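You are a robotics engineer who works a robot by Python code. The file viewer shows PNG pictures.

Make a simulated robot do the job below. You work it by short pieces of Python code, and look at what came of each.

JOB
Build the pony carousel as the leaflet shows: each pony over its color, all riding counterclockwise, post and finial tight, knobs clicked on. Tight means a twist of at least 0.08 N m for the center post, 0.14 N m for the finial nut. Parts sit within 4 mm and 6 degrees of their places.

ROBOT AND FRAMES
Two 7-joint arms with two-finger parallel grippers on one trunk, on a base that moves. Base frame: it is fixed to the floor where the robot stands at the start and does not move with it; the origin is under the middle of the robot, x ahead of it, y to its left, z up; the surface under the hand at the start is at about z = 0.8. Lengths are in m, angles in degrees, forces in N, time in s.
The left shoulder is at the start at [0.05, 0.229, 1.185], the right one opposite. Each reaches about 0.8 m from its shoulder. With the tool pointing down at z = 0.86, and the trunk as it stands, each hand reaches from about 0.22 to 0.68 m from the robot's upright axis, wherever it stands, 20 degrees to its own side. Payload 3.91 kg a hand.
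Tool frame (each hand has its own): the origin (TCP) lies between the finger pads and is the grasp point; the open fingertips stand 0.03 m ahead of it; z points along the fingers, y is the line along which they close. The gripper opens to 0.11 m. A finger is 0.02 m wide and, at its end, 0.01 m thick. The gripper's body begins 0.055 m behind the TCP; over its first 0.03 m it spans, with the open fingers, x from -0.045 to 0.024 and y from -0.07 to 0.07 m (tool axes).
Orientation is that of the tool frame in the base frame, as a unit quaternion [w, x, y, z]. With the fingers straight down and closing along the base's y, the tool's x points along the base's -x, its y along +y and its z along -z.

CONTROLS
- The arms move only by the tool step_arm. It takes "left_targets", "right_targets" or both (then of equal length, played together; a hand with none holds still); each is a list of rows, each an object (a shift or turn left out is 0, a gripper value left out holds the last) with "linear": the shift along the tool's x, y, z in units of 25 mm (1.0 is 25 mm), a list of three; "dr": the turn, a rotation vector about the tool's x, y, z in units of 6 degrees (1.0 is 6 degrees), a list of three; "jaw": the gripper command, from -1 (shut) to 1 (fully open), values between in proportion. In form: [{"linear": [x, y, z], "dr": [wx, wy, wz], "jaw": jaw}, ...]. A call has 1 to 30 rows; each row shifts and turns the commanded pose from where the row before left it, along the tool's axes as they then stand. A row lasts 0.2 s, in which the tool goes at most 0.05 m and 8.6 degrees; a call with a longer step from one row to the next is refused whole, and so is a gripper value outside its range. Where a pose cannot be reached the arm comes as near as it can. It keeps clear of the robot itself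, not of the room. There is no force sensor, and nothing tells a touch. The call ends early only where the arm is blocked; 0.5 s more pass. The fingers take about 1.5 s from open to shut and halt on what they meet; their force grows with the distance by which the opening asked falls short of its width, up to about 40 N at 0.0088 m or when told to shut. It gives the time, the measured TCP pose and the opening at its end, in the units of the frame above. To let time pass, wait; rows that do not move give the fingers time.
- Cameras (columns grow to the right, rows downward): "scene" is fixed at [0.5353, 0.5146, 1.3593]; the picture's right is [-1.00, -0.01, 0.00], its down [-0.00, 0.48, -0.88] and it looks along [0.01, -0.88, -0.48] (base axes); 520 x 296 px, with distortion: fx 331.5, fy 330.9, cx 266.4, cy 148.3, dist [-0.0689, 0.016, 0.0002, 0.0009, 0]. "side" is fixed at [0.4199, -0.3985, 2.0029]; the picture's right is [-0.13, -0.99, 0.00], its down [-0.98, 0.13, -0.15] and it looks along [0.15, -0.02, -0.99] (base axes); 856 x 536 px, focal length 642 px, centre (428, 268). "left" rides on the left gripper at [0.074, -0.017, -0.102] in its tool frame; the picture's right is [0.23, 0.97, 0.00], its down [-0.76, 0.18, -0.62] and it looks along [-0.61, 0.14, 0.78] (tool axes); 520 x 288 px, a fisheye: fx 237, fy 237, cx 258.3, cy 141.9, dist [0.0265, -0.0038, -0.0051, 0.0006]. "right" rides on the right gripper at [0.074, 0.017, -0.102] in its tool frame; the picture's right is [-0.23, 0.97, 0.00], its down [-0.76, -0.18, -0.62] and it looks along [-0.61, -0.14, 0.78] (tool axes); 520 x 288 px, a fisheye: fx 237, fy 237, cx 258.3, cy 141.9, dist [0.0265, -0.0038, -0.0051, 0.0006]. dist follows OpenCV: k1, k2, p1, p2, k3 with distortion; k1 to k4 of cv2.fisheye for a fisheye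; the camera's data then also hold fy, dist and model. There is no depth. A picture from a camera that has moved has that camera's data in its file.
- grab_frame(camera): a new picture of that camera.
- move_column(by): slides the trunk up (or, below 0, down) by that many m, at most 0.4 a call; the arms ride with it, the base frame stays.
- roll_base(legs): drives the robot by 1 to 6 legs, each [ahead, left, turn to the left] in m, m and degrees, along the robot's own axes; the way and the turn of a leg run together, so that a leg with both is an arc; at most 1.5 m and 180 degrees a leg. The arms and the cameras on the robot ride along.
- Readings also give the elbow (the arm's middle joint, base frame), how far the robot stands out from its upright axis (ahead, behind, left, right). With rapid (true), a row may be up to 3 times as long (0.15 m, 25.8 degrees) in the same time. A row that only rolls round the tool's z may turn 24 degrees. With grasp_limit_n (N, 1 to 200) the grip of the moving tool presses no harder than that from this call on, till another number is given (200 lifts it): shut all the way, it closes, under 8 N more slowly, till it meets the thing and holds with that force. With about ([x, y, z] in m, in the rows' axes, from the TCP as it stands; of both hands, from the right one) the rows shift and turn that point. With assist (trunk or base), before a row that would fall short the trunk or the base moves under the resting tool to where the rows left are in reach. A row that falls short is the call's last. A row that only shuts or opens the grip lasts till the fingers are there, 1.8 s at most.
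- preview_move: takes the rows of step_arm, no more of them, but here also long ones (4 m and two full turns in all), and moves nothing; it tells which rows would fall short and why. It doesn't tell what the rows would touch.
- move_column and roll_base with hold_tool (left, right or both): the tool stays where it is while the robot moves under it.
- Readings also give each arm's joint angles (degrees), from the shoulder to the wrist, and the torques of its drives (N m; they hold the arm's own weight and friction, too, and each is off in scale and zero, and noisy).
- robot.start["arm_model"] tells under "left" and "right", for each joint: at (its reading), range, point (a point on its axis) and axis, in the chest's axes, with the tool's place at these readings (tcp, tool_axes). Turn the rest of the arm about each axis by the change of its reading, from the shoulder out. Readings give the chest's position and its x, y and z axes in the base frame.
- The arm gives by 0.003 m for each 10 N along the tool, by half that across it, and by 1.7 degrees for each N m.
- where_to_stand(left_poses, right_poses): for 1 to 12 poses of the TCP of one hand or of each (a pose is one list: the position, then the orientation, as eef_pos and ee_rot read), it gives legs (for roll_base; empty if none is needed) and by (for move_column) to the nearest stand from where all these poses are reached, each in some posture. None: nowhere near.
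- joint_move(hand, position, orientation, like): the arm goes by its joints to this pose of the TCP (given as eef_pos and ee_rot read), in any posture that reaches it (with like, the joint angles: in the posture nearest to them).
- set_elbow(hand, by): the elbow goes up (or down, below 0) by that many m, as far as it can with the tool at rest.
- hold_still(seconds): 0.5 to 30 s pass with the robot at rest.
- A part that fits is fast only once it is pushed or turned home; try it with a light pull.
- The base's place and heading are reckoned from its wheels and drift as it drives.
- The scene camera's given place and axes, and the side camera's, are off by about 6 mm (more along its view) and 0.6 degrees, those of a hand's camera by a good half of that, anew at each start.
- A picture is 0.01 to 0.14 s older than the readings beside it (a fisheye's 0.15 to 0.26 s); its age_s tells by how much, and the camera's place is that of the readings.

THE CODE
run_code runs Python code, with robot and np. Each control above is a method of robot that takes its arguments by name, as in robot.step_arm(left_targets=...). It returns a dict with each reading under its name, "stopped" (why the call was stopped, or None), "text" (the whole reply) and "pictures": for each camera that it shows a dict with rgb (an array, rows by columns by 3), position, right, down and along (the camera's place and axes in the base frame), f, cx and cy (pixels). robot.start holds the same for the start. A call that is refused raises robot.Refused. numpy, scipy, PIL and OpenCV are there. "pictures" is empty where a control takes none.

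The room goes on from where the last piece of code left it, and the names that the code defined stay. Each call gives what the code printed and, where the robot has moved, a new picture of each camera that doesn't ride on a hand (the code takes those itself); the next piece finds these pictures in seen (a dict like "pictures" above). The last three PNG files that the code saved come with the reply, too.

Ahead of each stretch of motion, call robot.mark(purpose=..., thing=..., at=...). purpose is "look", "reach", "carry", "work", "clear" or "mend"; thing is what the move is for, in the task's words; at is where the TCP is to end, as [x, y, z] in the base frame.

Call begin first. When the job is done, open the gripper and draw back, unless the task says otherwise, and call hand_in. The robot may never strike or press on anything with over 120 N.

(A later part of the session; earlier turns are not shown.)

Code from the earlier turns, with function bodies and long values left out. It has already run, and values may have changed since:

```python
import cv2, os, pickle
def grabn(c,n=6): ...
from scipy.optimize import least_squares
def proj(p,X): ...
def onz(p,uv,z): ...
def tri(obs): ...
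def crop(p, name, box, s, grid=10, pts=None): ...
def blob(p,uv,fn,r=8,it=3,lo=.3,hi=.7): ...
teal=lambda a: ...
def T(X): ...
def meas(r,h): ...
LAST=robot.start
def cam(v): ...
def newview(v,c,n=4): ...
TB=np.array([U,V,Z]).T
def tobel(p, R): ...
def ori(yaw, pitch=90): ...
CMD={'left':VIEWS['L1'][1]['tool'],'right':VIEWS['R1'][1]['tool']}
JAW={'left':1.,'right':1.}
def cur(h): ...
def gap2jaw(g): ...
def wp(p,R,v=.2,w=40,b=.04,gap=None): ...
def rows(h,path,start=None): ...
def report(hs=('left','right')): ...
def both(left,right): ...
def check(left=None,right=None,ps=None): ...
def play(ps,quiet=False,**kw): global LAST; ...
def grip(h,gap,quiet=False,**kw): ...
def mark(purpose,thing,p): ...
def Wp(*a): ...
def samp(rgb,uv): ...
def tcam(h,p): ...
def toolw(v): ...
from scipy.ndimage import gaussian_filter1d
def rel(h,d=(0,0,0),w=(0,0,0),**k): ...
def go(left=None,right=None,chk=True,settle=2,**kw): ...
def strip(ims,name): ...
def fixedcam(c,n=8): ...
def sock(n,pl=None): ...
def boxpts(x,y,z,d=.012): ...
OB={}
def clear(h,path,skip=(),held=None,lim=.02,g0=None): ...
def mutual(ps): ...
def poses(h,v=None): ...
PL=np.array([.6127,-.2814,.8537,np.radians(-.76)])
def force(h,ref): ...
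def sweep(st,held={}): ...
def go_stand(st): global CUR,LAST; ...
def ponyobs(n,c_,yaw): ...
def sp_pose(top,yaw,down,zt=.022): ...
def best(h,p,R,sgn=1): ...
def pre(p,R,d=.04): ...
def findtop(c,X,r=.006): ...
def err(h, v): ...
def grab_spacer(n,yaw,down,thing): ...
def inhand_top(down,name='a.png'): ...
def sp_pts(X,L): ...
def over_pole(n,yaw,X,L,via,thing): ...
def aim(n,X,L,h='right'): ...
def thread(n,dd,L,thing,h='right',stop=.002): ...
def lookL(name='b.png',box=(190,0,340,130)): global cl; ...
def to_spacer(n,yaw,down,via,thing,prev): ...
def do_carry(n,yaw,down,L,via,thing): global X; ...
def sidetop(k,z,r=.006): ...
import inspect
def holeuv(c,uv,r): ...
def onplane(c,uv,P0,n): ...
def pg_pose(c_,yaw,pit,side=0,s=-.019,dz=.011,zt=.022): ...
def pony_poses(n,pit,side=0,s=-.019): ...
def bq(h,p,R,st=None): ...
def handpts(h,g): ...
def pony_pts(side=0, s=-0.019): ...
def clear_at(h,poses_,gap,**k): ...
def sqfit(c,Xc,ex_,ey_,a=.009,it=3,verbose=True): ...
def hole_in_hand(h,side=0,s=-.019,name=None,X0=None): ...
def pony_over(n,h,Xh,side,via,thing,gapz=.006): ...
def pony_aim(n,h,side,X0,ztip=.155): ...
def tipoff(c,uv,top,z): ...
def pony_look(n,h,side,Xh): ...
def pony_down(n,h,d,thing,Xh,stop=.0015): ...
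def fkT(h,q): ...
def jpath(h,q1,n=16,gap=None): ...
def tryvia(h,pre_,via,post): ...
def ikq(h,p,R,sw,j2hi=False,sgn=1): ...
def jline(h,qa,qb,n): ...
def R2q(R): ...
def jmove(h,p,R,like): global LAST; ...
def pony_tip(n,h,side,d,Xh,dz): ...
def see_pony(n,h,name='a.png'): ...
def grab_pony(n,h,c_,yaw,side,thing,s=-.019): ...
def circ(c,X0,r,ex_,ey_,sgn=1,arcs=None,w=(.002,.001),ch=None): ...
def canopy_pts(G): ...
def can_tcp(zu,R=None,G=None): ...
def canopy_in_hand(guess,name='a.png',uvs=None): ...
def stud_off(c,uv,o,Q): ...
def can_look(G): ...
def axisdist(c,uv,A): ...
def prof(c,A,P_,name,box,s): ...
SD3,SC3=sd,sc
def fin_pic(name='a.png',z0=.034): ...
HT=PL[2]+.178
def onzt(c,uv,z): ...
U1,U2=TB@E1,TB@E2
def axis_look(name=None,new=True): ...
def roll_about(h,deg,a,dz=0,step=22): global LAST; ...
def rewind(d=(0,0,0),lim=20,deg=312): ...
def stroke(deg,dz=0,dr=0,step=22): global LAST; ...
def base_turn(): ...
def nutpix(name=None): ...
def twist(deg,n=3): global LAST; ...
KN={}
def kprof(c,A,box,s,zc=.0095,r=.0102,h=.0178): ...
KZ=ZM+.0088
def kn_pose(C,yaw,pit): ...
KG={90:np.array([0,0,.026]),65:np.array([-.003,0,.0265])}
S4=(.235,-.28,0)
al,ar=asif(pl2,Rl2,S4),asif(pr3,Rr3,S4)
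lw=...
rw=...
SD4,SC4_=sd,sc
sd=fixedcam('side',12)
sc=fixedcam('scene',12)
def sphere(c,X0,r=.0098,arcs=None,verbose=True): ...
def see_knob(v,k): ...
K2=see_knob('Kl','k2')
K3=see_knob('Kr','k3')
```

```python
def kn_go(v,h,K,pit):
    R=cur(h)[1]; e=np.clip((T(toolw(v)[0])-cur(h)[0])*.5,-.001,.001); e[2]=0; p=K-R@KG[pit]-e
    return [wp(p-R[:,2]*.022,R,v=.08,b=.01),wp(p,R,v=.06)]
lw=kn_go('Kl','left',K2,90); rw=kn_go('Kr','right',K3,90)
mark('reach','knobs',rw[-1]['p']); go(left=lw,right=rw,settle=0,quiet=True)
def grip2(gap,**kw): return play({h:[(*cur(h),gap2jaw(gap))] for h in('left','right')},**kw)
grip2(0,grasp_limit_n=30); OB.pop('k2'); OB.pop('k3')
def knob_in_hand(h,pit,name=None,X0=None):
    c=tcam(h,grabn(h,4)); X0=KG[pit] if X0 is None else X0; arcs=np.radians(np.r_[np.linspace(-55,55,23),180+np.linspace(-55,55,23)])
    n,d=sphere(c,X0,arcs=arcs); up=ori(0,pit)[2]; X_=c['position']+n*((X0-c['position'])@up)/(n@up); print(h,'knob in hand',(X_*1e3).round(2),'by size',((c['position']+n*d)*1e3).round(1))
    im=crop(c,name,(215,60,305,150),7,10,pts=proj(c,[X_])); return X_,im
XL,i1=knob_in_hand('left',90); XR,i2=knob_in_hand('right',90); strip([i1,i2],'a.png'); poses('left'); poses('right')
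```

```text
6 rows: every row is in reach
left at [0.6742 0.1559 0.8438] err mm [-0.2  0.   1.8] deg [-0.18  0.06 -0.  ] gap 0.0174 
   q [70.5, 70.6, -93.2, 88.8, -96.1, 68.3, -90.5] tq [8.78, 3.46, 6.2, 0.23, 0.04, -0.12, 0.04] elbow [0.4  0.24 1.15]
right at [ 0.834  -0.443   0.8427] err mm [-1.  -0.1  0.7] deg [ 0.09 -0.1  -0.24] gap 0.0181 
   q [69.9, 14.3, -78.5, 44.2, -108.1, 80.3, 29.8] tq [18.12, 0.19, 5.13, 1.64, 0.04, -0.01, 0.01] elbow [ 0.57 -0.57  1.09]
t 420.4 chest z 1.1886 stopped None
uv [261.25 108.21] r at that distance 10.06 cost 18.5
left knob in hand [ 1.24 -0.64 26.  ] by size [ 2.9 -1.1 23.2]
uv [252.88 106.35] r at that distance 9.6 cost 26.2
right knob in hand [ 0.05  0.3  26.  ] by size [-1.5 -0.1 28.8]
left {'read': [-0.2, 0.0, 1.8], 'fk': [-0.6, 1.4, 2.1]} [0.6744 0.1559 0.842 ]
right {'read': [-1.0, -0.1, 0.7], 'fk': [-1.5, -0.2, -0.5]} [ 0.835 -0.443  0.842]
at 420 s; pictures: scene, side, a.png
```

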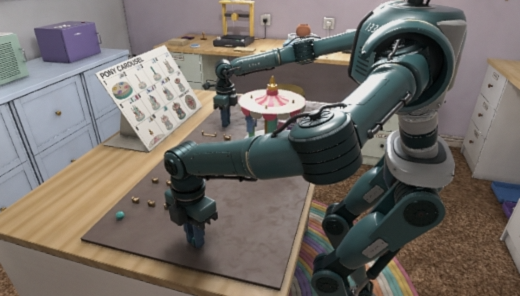

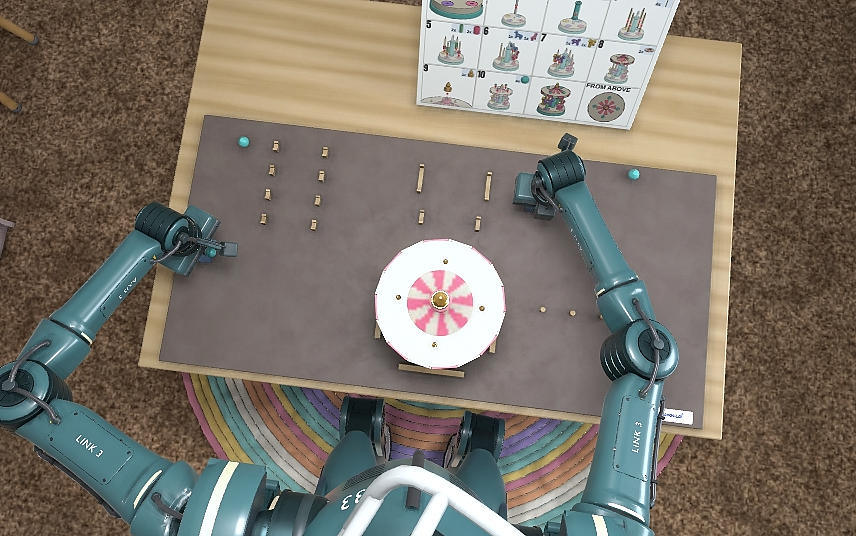

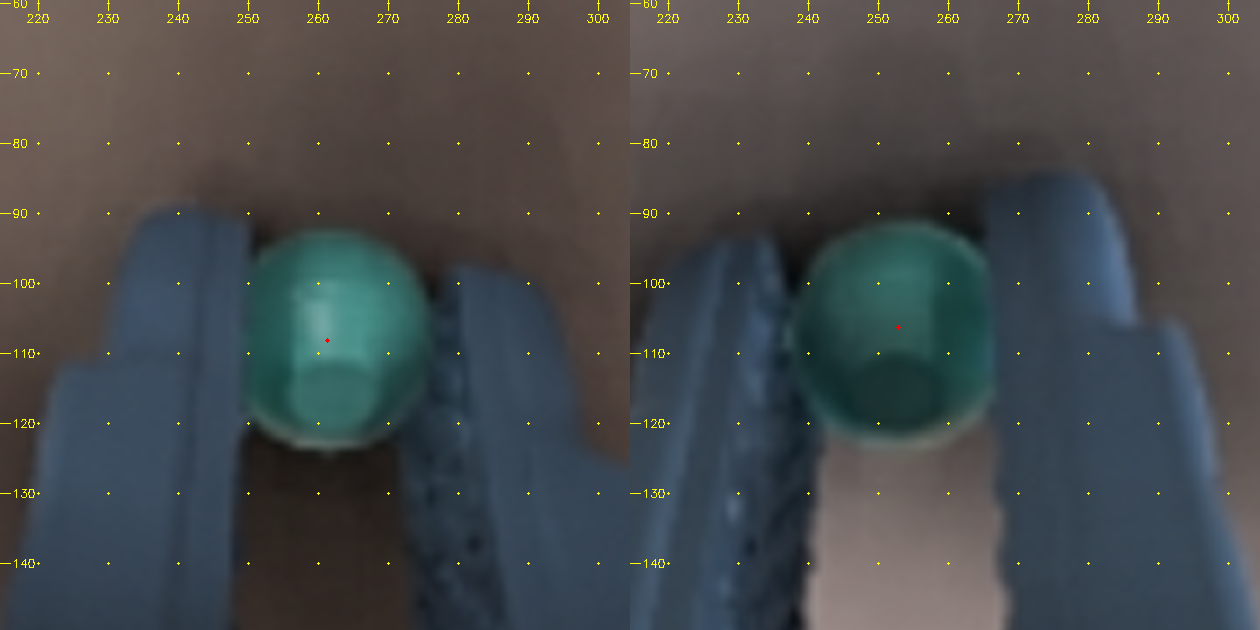

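```python
ZP=HT-.0348; ZT=PL[2]+.154
XL=np.array([.0001,-.0004,.0279]); XR=np.array([0,.0002,.0261])
def kn_pts(X_): return boxpts((-.009,.009),(-.009,.009),(-.009,.009),.006)+X_
def kn_hover(h,s_,yaw,pit,X_,dz=.014,off=(0,0)):
    R=ori(yaw,pit); return np.r_[sock(s_)[:2]+off,ZT+.0088+dz]-R@X_,R
ph,Rh=kn_hover('left','sB',-.8,90,XL); p0,R0_=cur('left'); q0_,Q0_=cur('right')
lw=[wp(p0+[0,0,.045],R0_,v=.1,b=.02),wp([.70,.0,1.0],ori(-65),b=.07),wp([.70,-.19,1.09],ori(-18),b=.05),wp(ph+[0,0,.018],Rh,b=.012),wp(ph,Rh,v=.05)]
rw=[wp(q0_+[0,0,.045],Q0_,v=.1,b=.02),wp([.72,-.50,1.0],ori(0),b=.07),wp([.57,-.50,1.07],ori(-.8))]
ps=both(lw,rw); b=clear('left',ps['left'],held=kn_pts(XL)); clear('right',ps['right'],held=kn_pts(XR)); mutual(ps); assert check(ps=ps)
mark('carry','knob for the blue pole',ph-[0,0,.025]); go(left=lw,right=rw,chk=False)
def tip_look(h,s_,X_,arcs,name='a.png'):
    newview('Tq'+h,h,6); v='Tq'+h; c=cam(v); poses(h,v); P_,R=toolw(v); Rt=TB.T@R
    C_,r,k=circ(c,TB@np.r_[PL[:2],ZP],.0517,U1,U2,sgn=0,arcs=np.radians(arcs),w=(.005,.002,.001)); A=T(c['position']+(C_-c['position'])*.0517/r); dz=ZP-A[2]
    print('cone',((A-PL[:3])[:2]*1e3).round(1),'dz',round(dz*1e3,1),'cost',round(k,1))
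    H0=np.r_[sock(s_)[:2]+(A-PL[:3])[:2],A[2]]; H_,r,k=circ(c,TB@H0,.00395,U1,U2,sgn=1,w=(.0015,.001)); H_=T(H_); K_=T(P_+R@X_)
    print('hole minus nominal',((H_-H0)[:2]*1e3).round(2),'r',round(r*1e3,2),'| hole minus knob',((H_-K_)[:2]*1e3).round(2),'nominal minus knob',((H0-K_)[:2]*1e3).round(2),'knob bottom above plate',round((K_[2]-.0088-A[2])*1e3,1))
    u=proj(c,TB@H_)[0].round().astype(int); An=np.linspace(0,6.283,10,endpoint=False)
    pts=[H_+[r_*np.cos(a),r_*np.sin(a),z] for r_,z in((.00395,0),(.0012,ZT-ZP)) for a in An]
    i1=crop(c,None,(u[0]-14,u[1]-12,u[0]+14,u[1]+18),22,5,pts=proj(c,Wp(*pts)))
    i2=crop(c,None,(150,0,370,165),4,20,pts=proj(c,Wp(*([K_]+[A+[.0517*np.cos(a),.0517*np.sin(a),0] for a in np.radians(arcs[::4])]))))
    strip([i1,i2],name); return H_,K_,c
XL2,i1=knob_in_hand('left',90,X0=XL); XR2,i2=knob_in_hand('right',90,X0=XR); strip([i1,i2],'b.png')
H_,K_,c=tip_look('left','sB',XL2,np.r_[np.linspace(-100,-25,30),np.linspace(25,100,30)])
```

```text
left clearances: {'finger-mat': (7, 0), 'held-mat': (0, 0), 'held-polesB': (13, 20), 'finger-polesB': (20, 20)}
right clearances: {'finger-mat': (6, 0), 'held-mat': (1, 0)}
hands apart 117 at row 18
21 rows: every row is in reach
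left at [ 0.6788 -0.2811  1.0592] err mm [0.4 1.6 0.8] deg [-0.24  0.09  0.13] gap 0.0174 
   q [94.9, 14.1, -85.0, 89.6, -85.1, 96.0, 76.3] tq [13.12, 0.16, 6.76, -0.55, 0.0, -0.12, 0.0] elbow [0.59 0.01 1.22]
right at [ 0.5677 -0.4972  1.0708] err mm [-2.3  2.8  0.8] deg [ 0.03 -0.23 -0.32] gap 0.0181 
   q [84.2, 58.6, -67.4, 129.0, -81.2, 105.4, 70.8] tq [9.7, 1.34, 6.42, -0.26, 0.04, -0.07, -0.01] elbow [ 0.45 -0.76  1.18]
t 425.1 chest z 1.1873 stopped None
uv [261.5  107.57] r at that distance 9.33 cost 39.9
left knob in hand [ 0.66 -0.31 27.9 ] by size [-3.3  0.7 34.8]
uv [252.92 107.05] r at that distance 9.34 cost 25.9
right knob in hand [-0.5   0.18 26.1 ] by size [-3.9 -0.8 32.2]
left {'read': [0.4, 1.6, 0.8], 'fk': [-0.7, 0.6, 0.8], 'cam': [-0.7, 1.4, 1.7]} [ 0.6784 -0.2827  1.0584]
cone [-1.9  1.5] dz 1.4 cost 55.2
hole minus nominal [ 0.52 -0.83] r 4.44 | hole minus knob [-1.92 -0.63] nominal minus knob [-2.44  0.2 ] knob bottom above plate 27.3
at 425 s; pictures: scene, side, b.png, a.png
```

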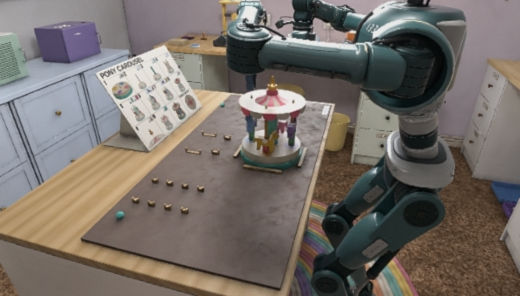

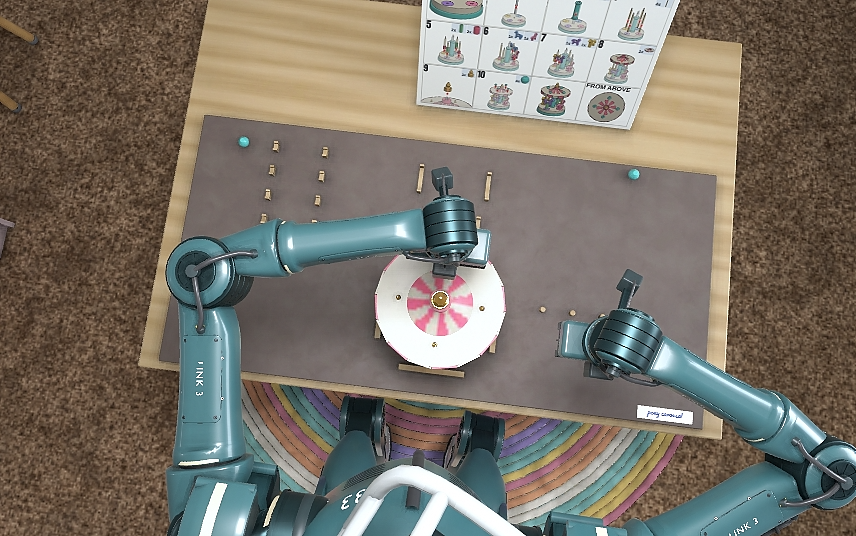

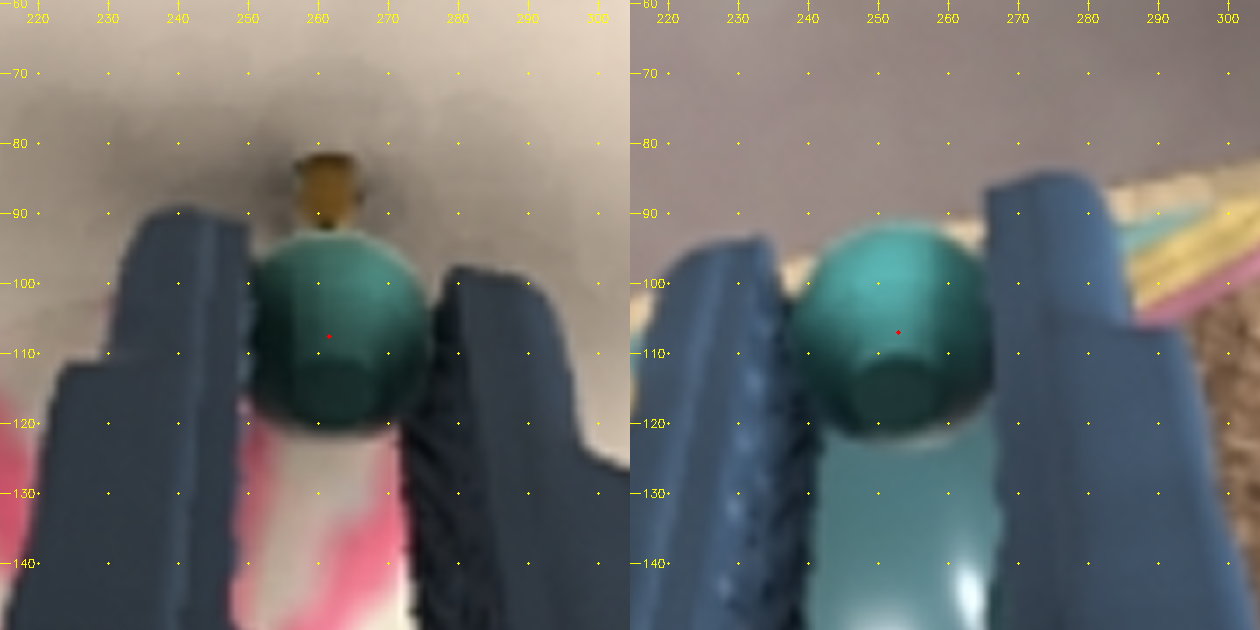

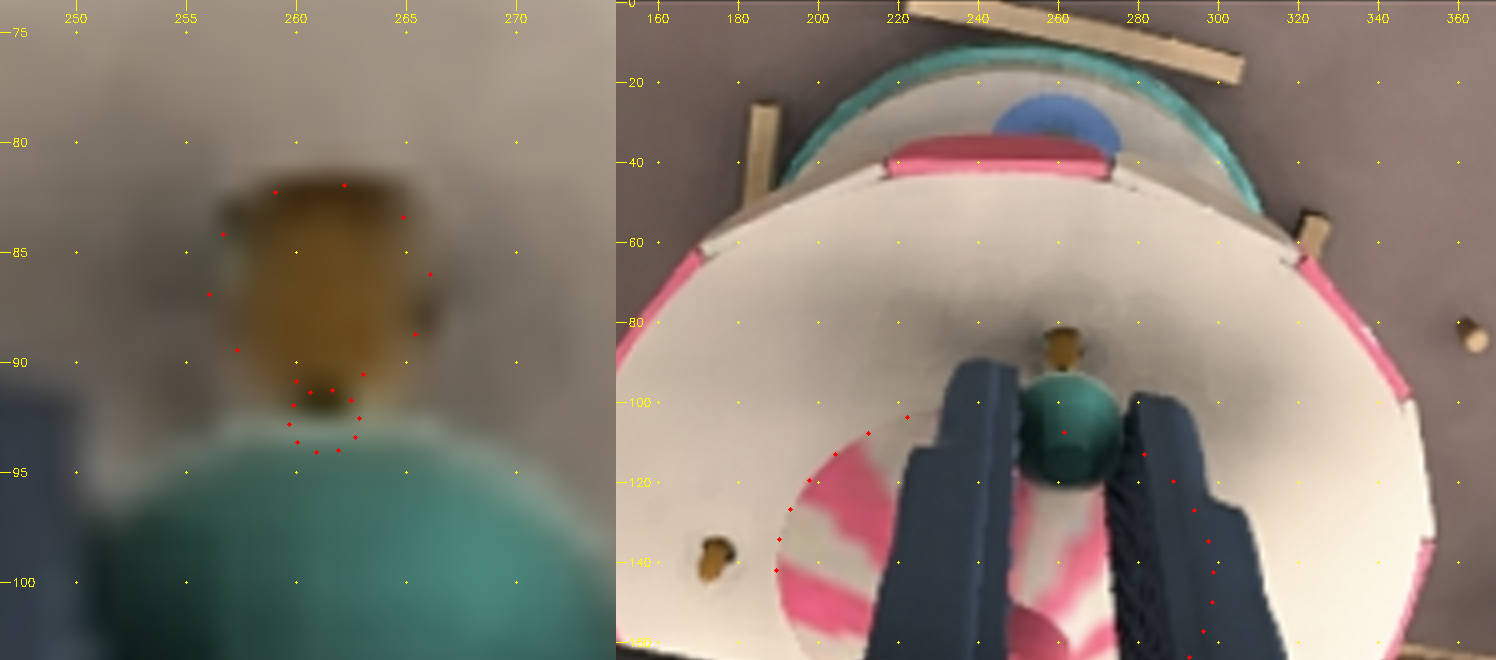

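```python
P_,R=toolw('Tqleft'); K_=T(P_+R@XL); print(K_,T(P_))
for uv,z in(((261.2,85.9),ZP),((261.2,91.7),ZT-.001),((261.2,91.7),ZT-.002)):
    X_=T(onz(c,uv,z)[0]); print(((X_-K_)*1e3).round(1),((X_-sock('sB'))*1e3).round(1))
sc=fixedcam('scene',12)
crop(sc,'a.png',(236,72,268,104),28,5,pts=proj(sc,Wp(sock('sB')+[0,0,.154],sock('sB')+[0,0,.1432],np.r_[sock('sB')[:2],K_[2]],np.r_[sock('sB')[:2],K_[2]+.02])))
g=sc['rgb'].astype(float)
for y in(78,80,82,84,96,97): print(y,g[y,243:260].mean(1).round(0).astype(int).tolist())
# tip heights from the two fixed cameras
for n,ua,ub in(('sB',(445.1,260.7),(251.1,94.7)),('sP',(434,344.3),(293,99.7)),('sY',(397.6,296.5),(265.6,105))):
    X_,e=tri([(SD4,ua),(SC3,ub)]); print(n,((T(X_)-sock(n))*1e3).round(1))
```

```text
[ 0.67854911 -0.28083972  1.0315674 ] [ 0.6784965  -0.28114627  1.05946871]
[ -0.3  -0.6 -34.7] [ -0.3   0.8 143.2]
[ -0.4  -0.5 -24.9] [ -0.4   1.  153. ]
[ -0.9  -0.6 -25.9] [ -0.9   0.8 152. ]
78 [76, 73, 59, 44, 44, 46, 46, 46, 44, 36, 27, 21, 39, 76, 82, 80, 80]
80 [77, 76, 64, 47, 45, 46, 47, 47, 46, 41, 32, 21, 44, 81, 82, 80, 80]
82 [76, 77, 73, 56, 43, 41, 42, 43, 45, 48, 36, 22, 42, 77, 82, 80, 79]
84 [75, 76, 72, 57, 46, 45, 46, 46, 48, 49, 39, 25, 43, 77, 81, 80, 79]
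96 [231, 230, 231, 230, 230, 231, 229, 186, 114, 180, 227, 233, 233, 233, 227, 217, 202]
97 [228, 229, 229, 229, 229, 230, 225, 170, 100, 158, 222, 232, 232, 216, 189, 175, 162]
sB [ -0.5  -0.5 153.2]
sP [  0.3  -0.6 151.7]
sY [  0.   -0.6 152.4]
at 425 s; pictures: a.png
```

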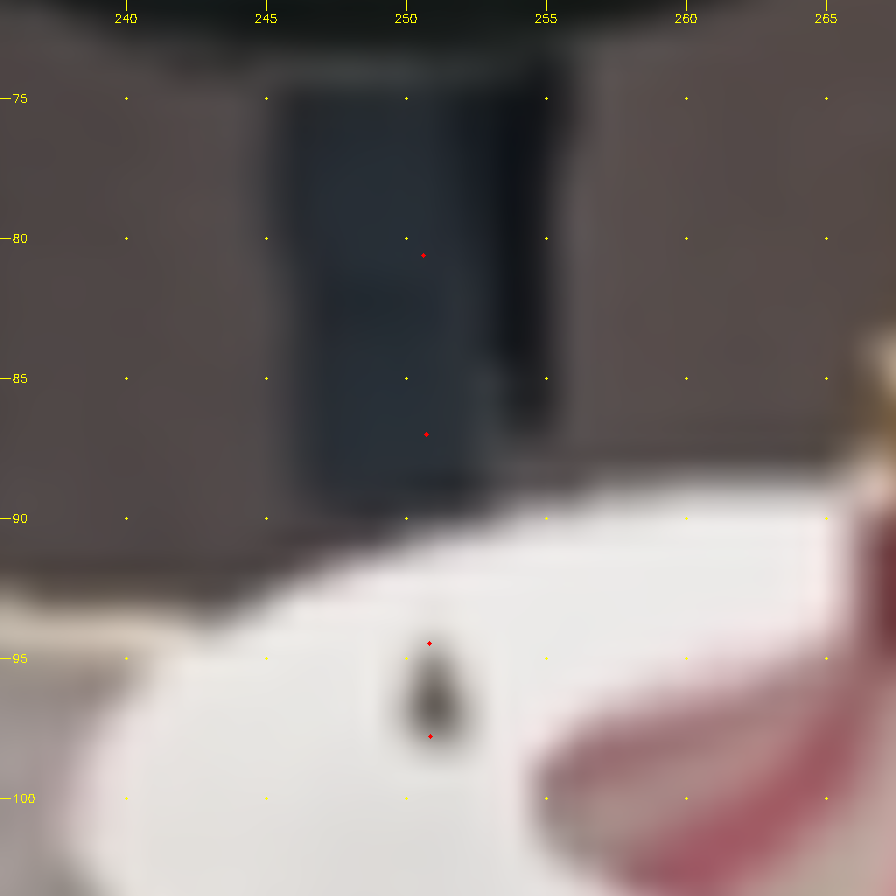

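```python
ZT=PL[2]+.153
def kstate(h,X_,ref,name=None,pit=90):
    o_=poses(h); F=force(h,ref); R=cur(h)[1]; zb=((o_['read']+o_['fk'])/2+R@X_)[2]-.0088-ZP; zc=(o_['cmd']+R@X_)[2]-.0088-ZP
    print(h,'F',F,'knob bottom above plate',round(zb*1e3,1),'asked',round(zc*1e3,1),'gap',LAST[h+'_finger_gap'])
    c=tcam(h,grabn(h,3)); return F[2],zb,crop(c,name,(222,65,298,140),6,10,pts=proj(c,[X_+ori(0,pit)[2]*.0088]))
refL=LAST; p,R=cur('left'); p=p+[-.0006,-.0005,0]
go(left=[wp(p-[0,0,.010],R,v=.035,b=.003),wp(p-[0,0,.0205],R,v=.015)],chk=False,quiet=True); IM=[]
Fz,zb,im=kstate('left',XL,refL); IM.append(im)
if Fz<3:
    go(left=[rel('left',(0,0,-.004),v=.012)],chk=False,quiet=True); Fz,zb,im=kstate('left',XL,refL); IM.append(im)
strip(IM,'a.png')
```

```text
left {'read': [-1.0, 0.6, 1.8], 'fk': [-1.2, 1.0, 0.9]} [ 0.6778 -0.2832  1.0379]
left F [-0.  -0.2 -0.2] knob bottom above plate 5.6 asked 4.3 gap 0.0174
left {'read': [0.5, 1.4, 1.7], 'fk': [-0.0, 1.6, 1.7]} [ 0.6778 -0.2832  1.0339]
left F [-0.  -0.2  0.5] knob bottom above plate 2.0 asked 0.3 gap 0.0174
at 428 s; pictures: scene, side, a.png
```

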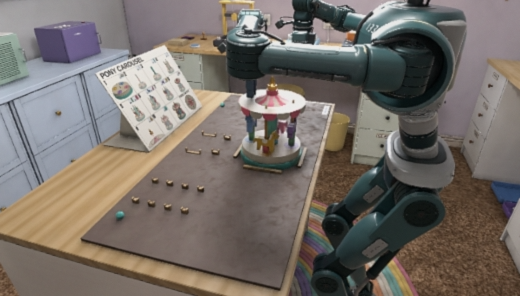

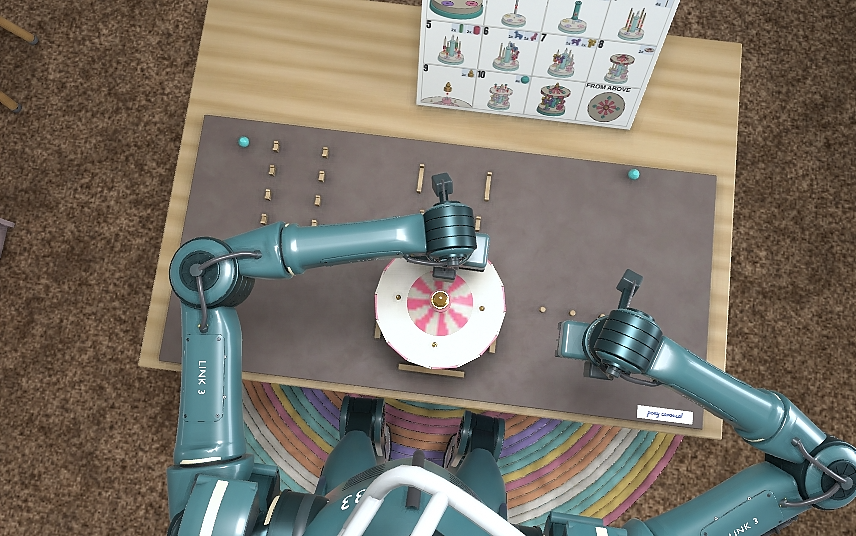

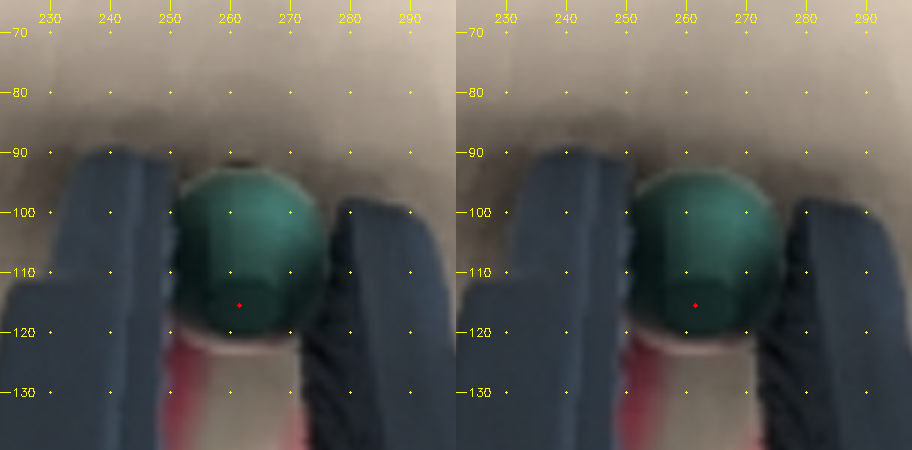

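```python
mark('work','press the knob home',cur('left')[0]-[0,0,.008]); IM=[]
for dz in(.004,.003,.003):
    go(left=[rel('left',(0,0,-dz),v=.012)],chk=False,quiet=True,settle=1); Fz,zb,im=kstate('left',XL,refL); IM.append(im)
    if Fz>19: break
strip(IM,'a.png')
```

```text
left {'read': [1.2, 0.8, 3.7], 'fk': [-0.2, 1.1, 4.1]} [ 0.6778 -0.2832  1.0299]
left F [-0.2 -0.5  6.5] knob bottom above plate 0.2 asked -3.7 gap 0.0174
left {'read': [0.9, 1.0, 6.7], 'fk': [0.1, -0.5, 8.2]} [ 0.6778 -0.2832  1.0269]
left F [ 0.2 -0.9  9.6] knob bottom above plate 0.7 asked -6.7 gap 0.0174
!! time: 429.9
left_eef_pos: [0.5846, -0.446, 1.0335]
left_ee_rot: [0.005, 0.991, -0.135, 0.003]
left_finger_gap: 0.0174
left_joint angles: [92.5, 14.6, -86.7, 90.7, -87.7, 93.4, 76.6]
left_joint torques: [7.48, -0.18, 1.5, -0.32, 0.0, -0.01, 0.04]
left_elbow: [0.5734, -0.1441, 1.2011]
right_eef_pos: [0.4225, -0.6263, 1.0708]
right_ee_rot: [0.0, 0.991, -0.136, 0.002]
right_finger_gap: 0.0181
right_joint angles: [84.1, 58.6, -67.5, 129.0, -81.3, 105.3, 70.8]
right_joint torques: [9.96, 0.97, 6.45, -0.41, 0.04, 0.01, 0.02]
right_elbow: [0.2375, -0.8512, 1.1752]
left joints allow a turn about the tool's z of: [240.0, -90.0]
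trunk travel left (down, up): [-0.408, 0.095]
robot x, y, heading: [0.1569, -0.3229, -15.9]
stands out: [0.545, 0.295, 0.344, 0.549]
chest position: [0.1542, -0.3261, 1.1885]
chest axes: [[0.9624, -0.2717, 0.0012], [0.2717, 0.9624, 0.0], [-0.0011, 0.0003, 1.0]]
left at [ 0.6788 -0.2821  1.0335] err mm [0.9 1.1 9.6] deg [-0.53 -0.41 -0.09] gap 0.0174 
   q [92.5, 14.6, -86.7, 90.7, -87.7, 93.4, 76.6] tq [7.48, -0.18, 1.5, -0.32, 0.0, -0.01, 0.04] elbow [0.59 0.01 1.2 ]
t 429.9 chest z 1.1885 stopped None
Traceback (most recent call last):
  File "code167", line 3, in <module>
    go(left=[rel('left',(0,0,-dz),v=.012)],chk=False,quiet=True,settle=1); Fz,zb,im=kstate('left',XL,refL); IM.append(im)
    ~~^^^^^^^^^^^^^^^^^^^^^^^^^^^^^^^^^^^^^^^^^^^^^^^^^^^^^^^^^^^^^^^^^^^
  File "code26", line 53, in go
    return play({h:p+[p[-1]]*settle for h,p in ps.items()},**kw)
  File "code14", line 89, in play
    if bad: print('!!',LAST['text']); report(list(ps)); raise RuntimeError('move ended short')
                                                        ^^^^^^^^^^^^^^^^^^^^^^^^^^^^^^^^^^^^^^
RuntimeError: move ended short
at 430 s; pictures: scene, side
```

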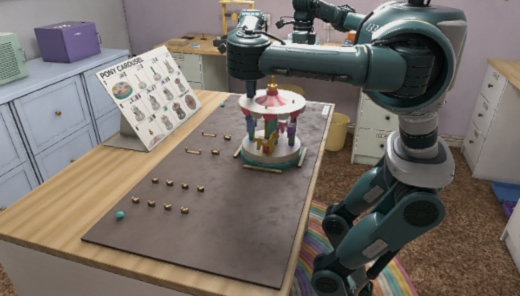

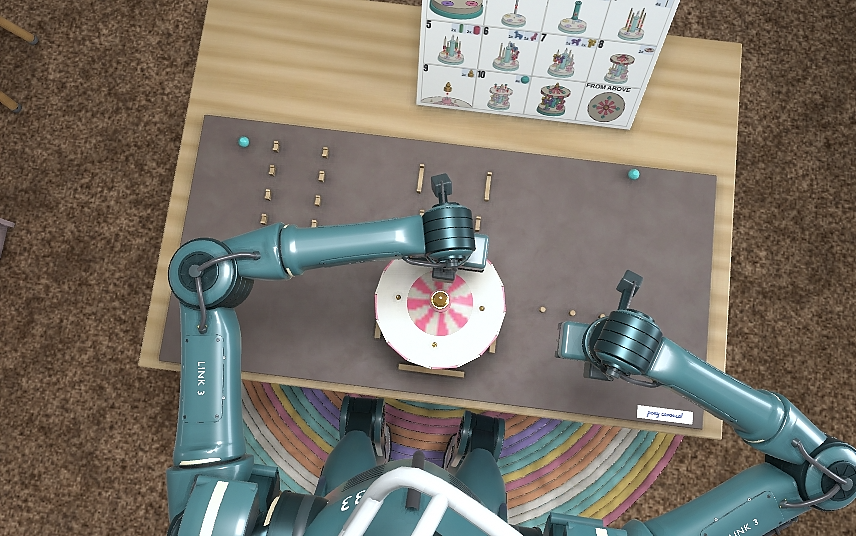

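```python
Fz,zb,im=kstate('left',XL,refL); IM.append(im)
def push(h,dz,n=2,settle=1,**kw):
    global LAST
    p,R=cur(h); path=[(p-[0,0,dz*(i+1)/n],R,JAW[h]) for i in range(n)]; path+=[path[-1]]*settle
    LAST=robot.step_arm(**{h+'_targets':rows(h,path)},**kw)
    if LAST['stopped']: print('!!',LAST['stopped']); CMD[h]=meas(LAST,h)
    else: CMD[h]=tobel(*path[-1][:2])
push('left',.004); Fz,zb,im=kstate('left',XL,refL); IM.append(im); strip(IM[-3:],'a.png')
sc=fixedcam('scene',8); crop(sc,'b.png',(236,76,268,108),24,5)
```

```text
left {'read': [0.9, 1.1, 9.6], 'fk': [0.4, -0.0, 10.8]} [ 0.6778 -0.2832  1.0239]
left F [ 0.1 -0.3 15.2] knob bottom above plate 0.5 asked -9.7 gap 0.0174
left {'read': [0.5, 1.1, 10.4], 'fk': [0.9, -0.4, 11.7]} [ 0.6778 -0.2832  1.0199]
left F [-0.2  0.1 17.9] knob bottom above plate -2.7 asked -13.7 gap 0.0172
at 431 s; pictures: scene, side, a.png, b.png
```

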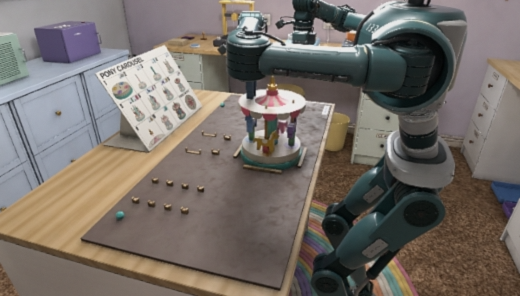

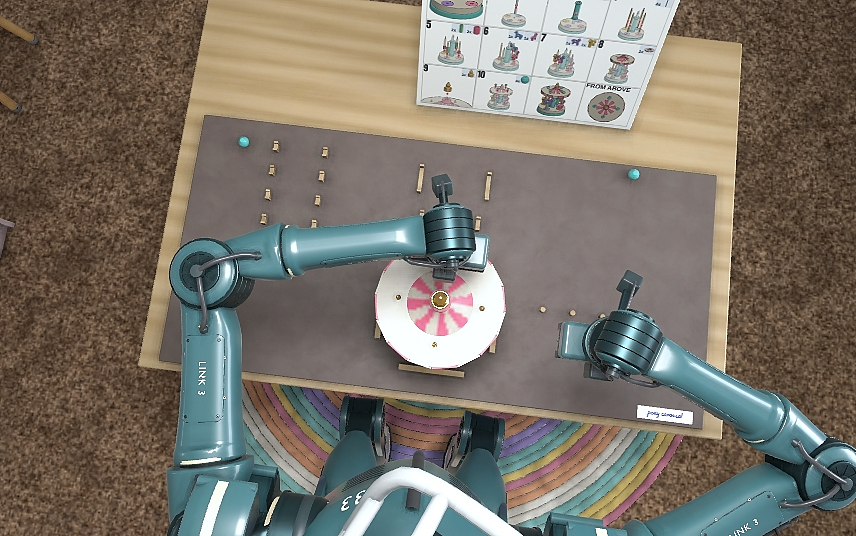

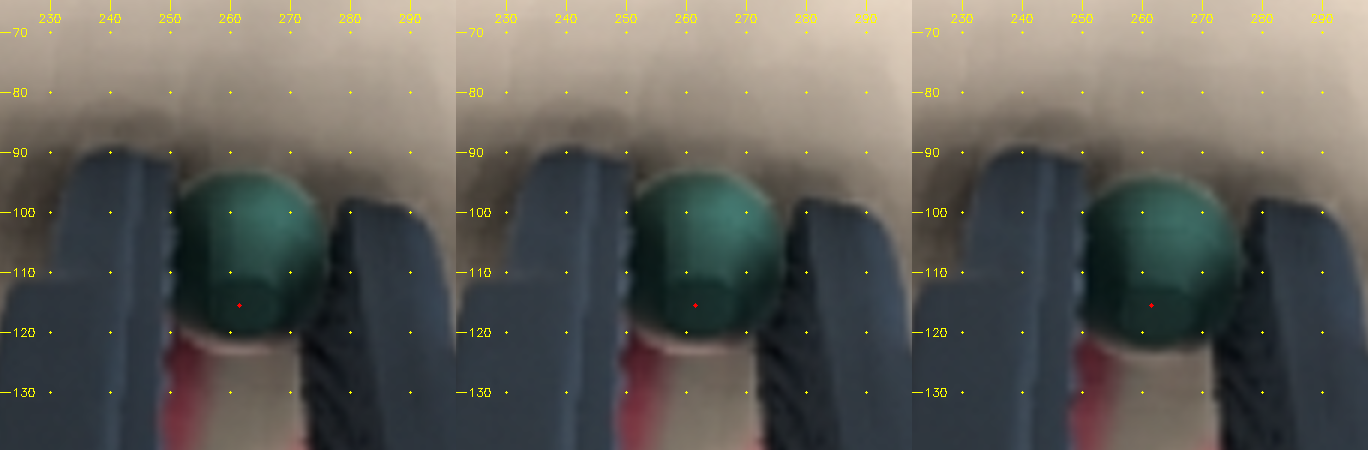

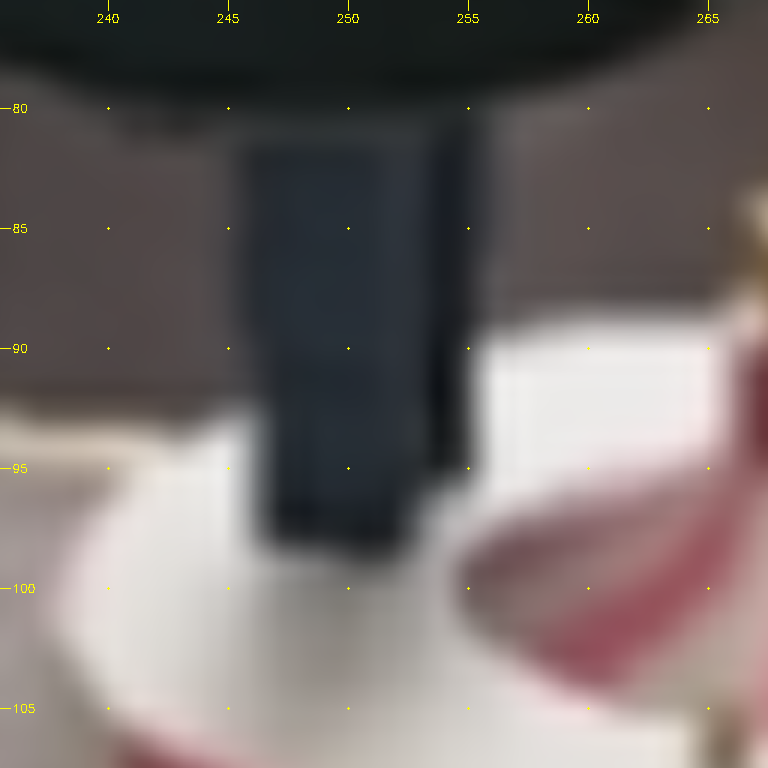

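```python
IM=[]; mark('work','light pull on the knob',cur('left')[0]+[0,0,.04])
push('left',-.010,n=2,settle=1); Fz,zb,im=kstate('left',XL,refL); IM.append(im)
push('left',-.007,n=3,settle=1,grasp_limit_n=2); Fz,zb,im=kstate('left',XL,refL); IM.append(im)
push('left',-.016,n=3,settle=2); Fz,zb,im=kstate('left',XL,refL); IM.append(im); strip(IM,'a.png')
sc=fixedcam('scene',8); crop(sc,'b.png',(236,76,268,108),24,5,pts=proj(sc,Wp(*[sock('sB')+[0,0,z] for z in(.1432,.152,.1608)])))
```

```text
left {'read': [-1.0, 0.6, 2.1], 'fk': [-0.8, -0.3, 1.0]} [ 0.6778 -0.2832  1.0299]
left F [ 1.2 -0.5 -0.8] knob bottom above plate -2.1 asked -3.7 gap 0.017
left {'read': [-0.7, 2.3, 0.4], 'fk': [-0.0, 0.5, 0.6]} [ 0.6778 -0.2832  1.0369]
left F [ 1.  -0.1 -1.8] knob bottom above plate 3.8 asked 3.3 gap 0.018
left {'read': [-0.3, 1.6, 0.7], 'fk': [0.3, -0.0, 0.5]} [ 0.6778 -0.2832  1.0529]
left F [ 0.6 -2.1  0. ] knob bottom above plate 19.9 asked 19.3 gap 0.0183
at 434 s; pictures: scene, side, a.png, b.png
```

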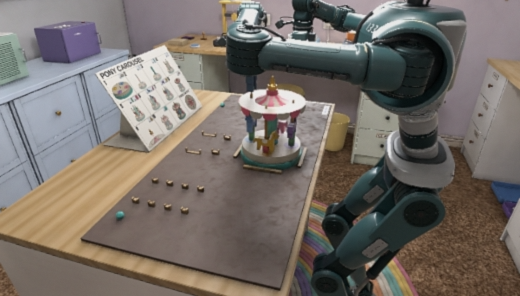

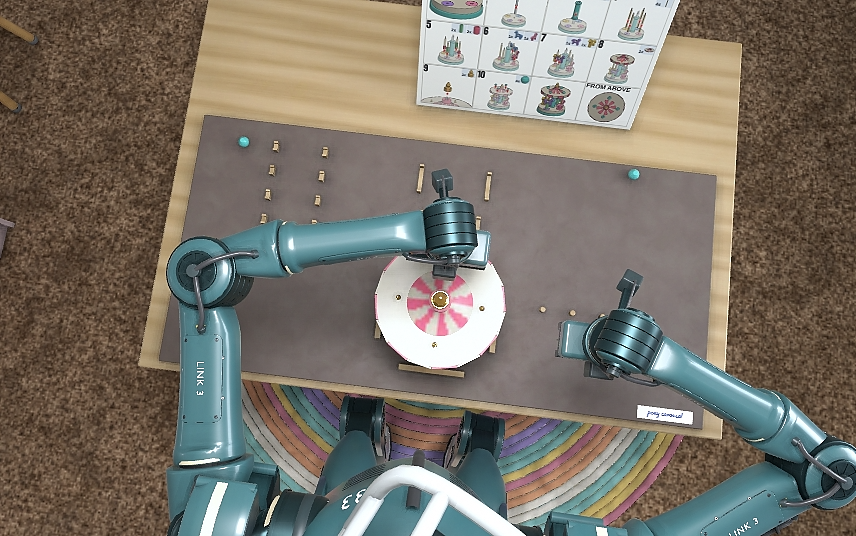

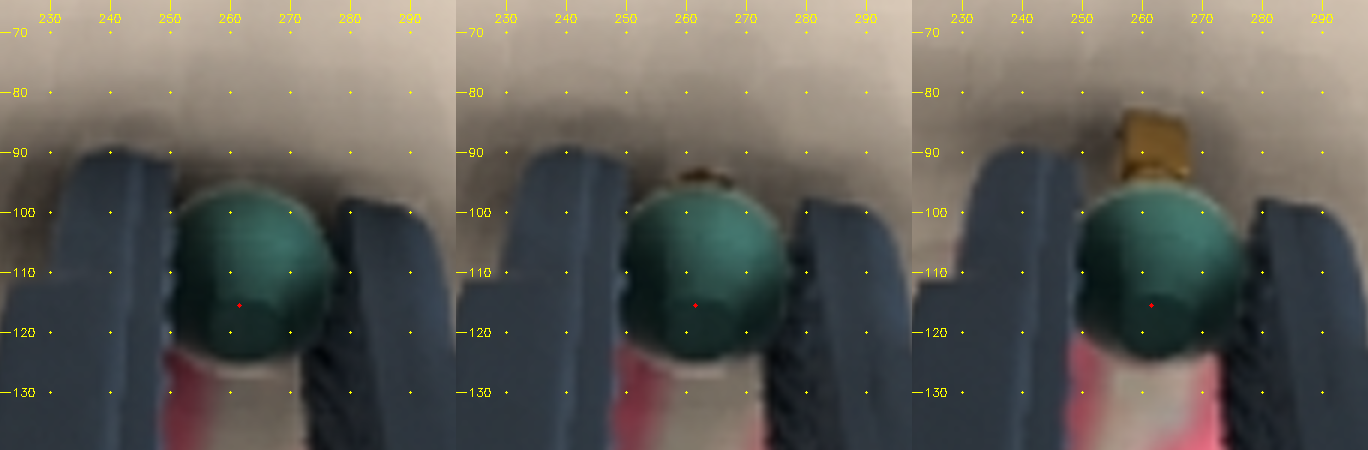

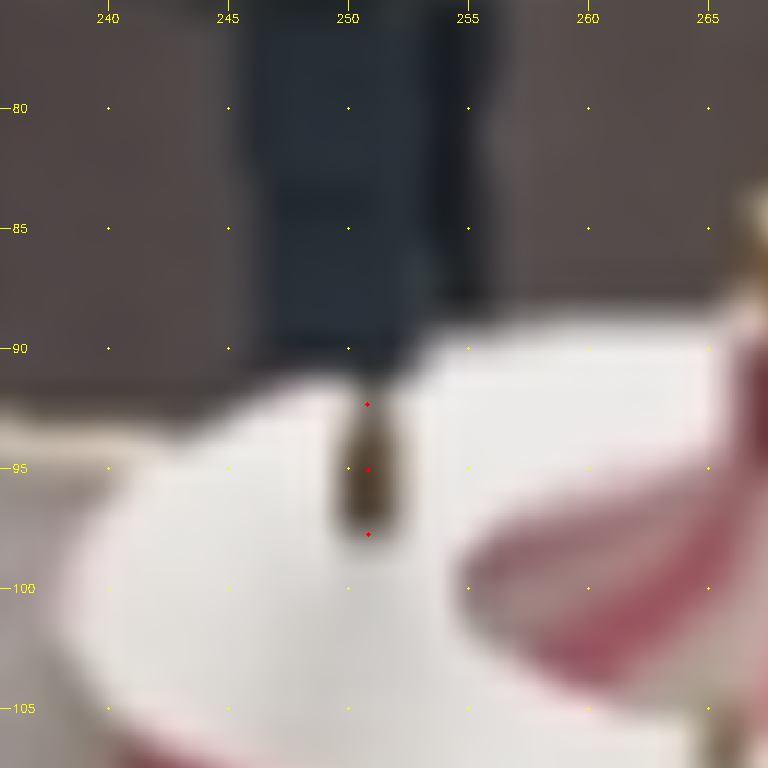

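```python
import inspect
print(cur('left'),cur('right'))
print('XL',globals().get('XL'),'XR',XR)
```

```text
(array([ 0.67784266, -0.28317206,  1.0529    ]), array([[ 9.99902524e-01, -1.39621803e-02,  6.12263713e-17],
       [-1.39621803e-02, -9.99902524e-01, -8.54936973e-19],
       [ 6.12323400e-17,  0.00000000e+00, -1.00000000e+00]])) (array([ 0.57, -0.5 ,  1.07]), array([[ 9.99902524e-01, -1.39621803e-02,  6.12263713e-17],
       [-1.39621803e-02, -9.99902524e-01, -8.54936973e-19],
       [ 6.12323400e-17,  5.56714125e-35, -1.00000000e+00]]))
XL [ 0.0001 -0.0004  0.0279] XR [0.     0.0002 0.0261]
at 434 s; pictures: none, as the robot has not moved
```

```python
sc=fixedcam('scene'); 
pb=sock('sB')
print(pb)
q=proj(sc,[[pb[0],pb[1],0.86],[pb[0],pb[1],1.03]]); print(q)
crop(sc,'a.png',(180,60,310,200),7,10)
l=tcam('left',grabn('left',5)); crop(l,'b.png',(150,20,400,220),4,20)
r=tcam('right',grabn('right',5)); crop(r,'c.png',(0,0,520,288),2,40)
print(force('left',refL),poses('left'))
```

```text
[ 0.67854824 -0.2822735   0.8537    ]
[[215.26365054 163.83134274]
 [210.86117114 108.35766392]]
left {'read': [-0.3, 1.6, 0.7], 'fk': [0.3, -0.0, 0.5]} [ 0.6778 -0.2832  1.0529]
[ 0.6 -2.1  0. ] {'cmd': array([ 0.67784266, -0.28317206,  1.0529    ]), 'read': array([ 0.67750042, -0.28162009,  1.0536    ]), 'fk': array([ 0.67814043, -0.28322141,  1.05344499])}
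at 434 s; pictures: a.png, b.png, c.png
```

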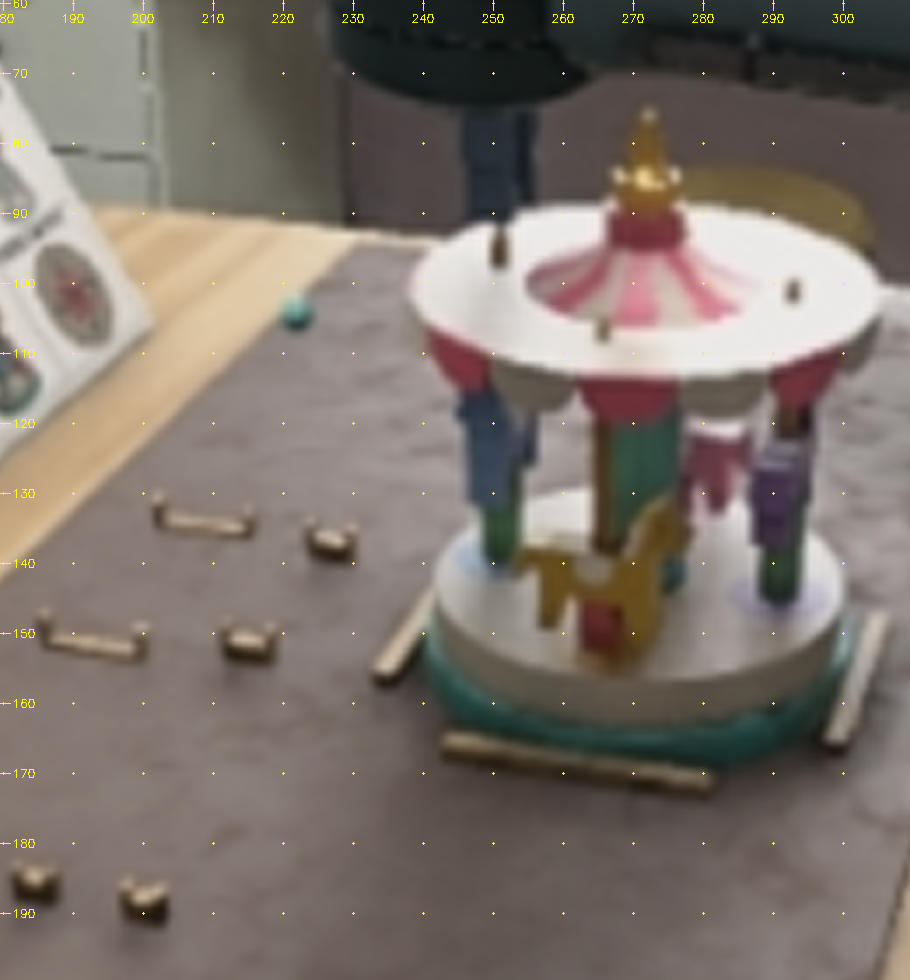

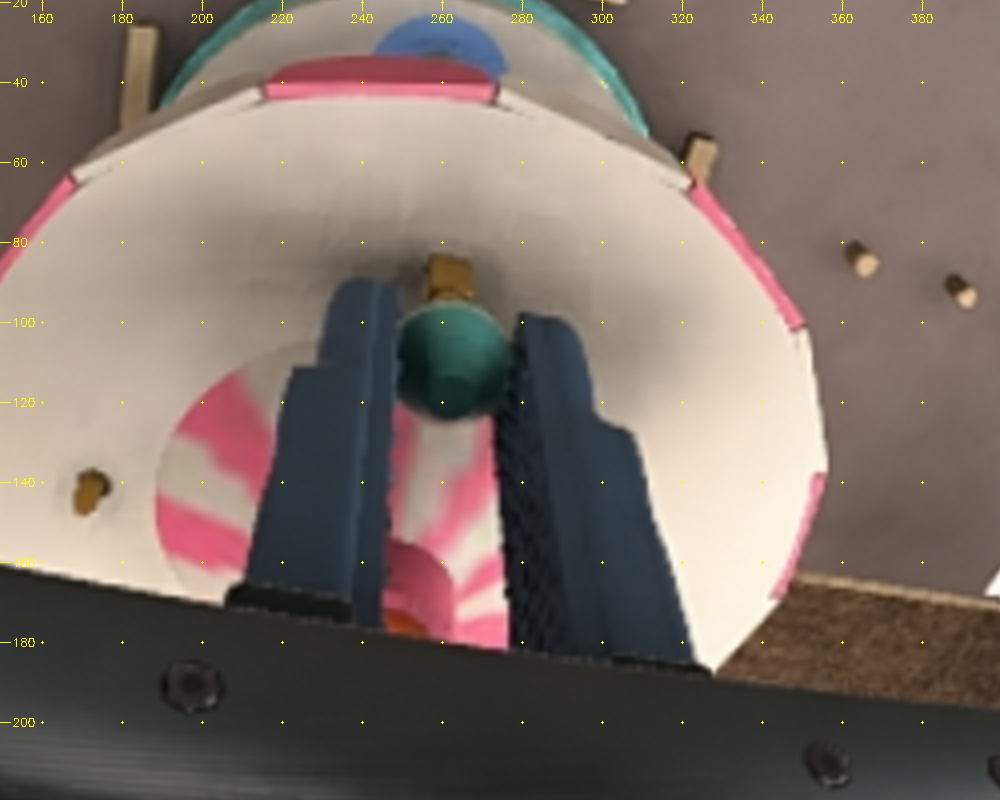

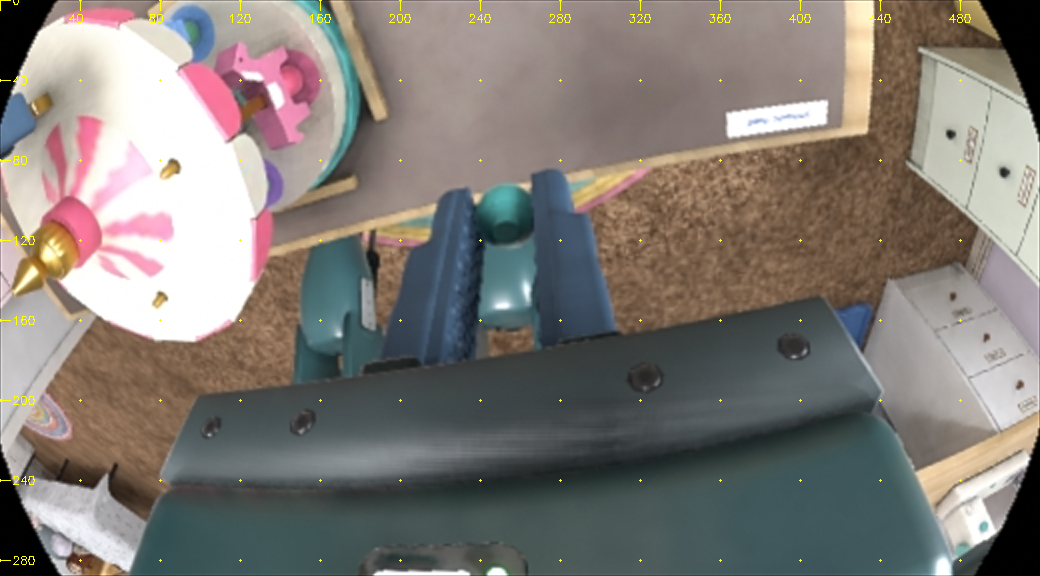

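```python
mark('work','press knob and blue pole back home',[0.6778,-0.2832,1.030])
push('left',0.021,n=7,settle=2,grasp_limit_n=12)
F_,zb_,im=kstate('left',np.array([0.0001,-0.0004,0.0244]),refL,'a.png')
print(poses('left'))
```

```text
left {'read': [0.2, 1.3, 1.8], 'fk': [-1.0, -0.2, 0.5]} [ 0.6778 -0.2832  1.0319]
left F [-0.   0.3 -0.1] knob bottom above plate 3.0 asked 1.8 gap 0.0175
left {'read': [0.2, 1.3, 1.8], 'fk': [-1.0, -0.2, 0.5]} [ 0.6778 -0.2832  1.0319]
{'cmd': array([ 0.67784266, -0.28317206,  1.0319    ]), 'read': array([ 0.6780852 , -0.28188092,  1.0337    ]), 'fk': array([ 0.6768407 , -0.28333948,  1.03244188])}
at 435 s; pictures: scene, side, a.png
```

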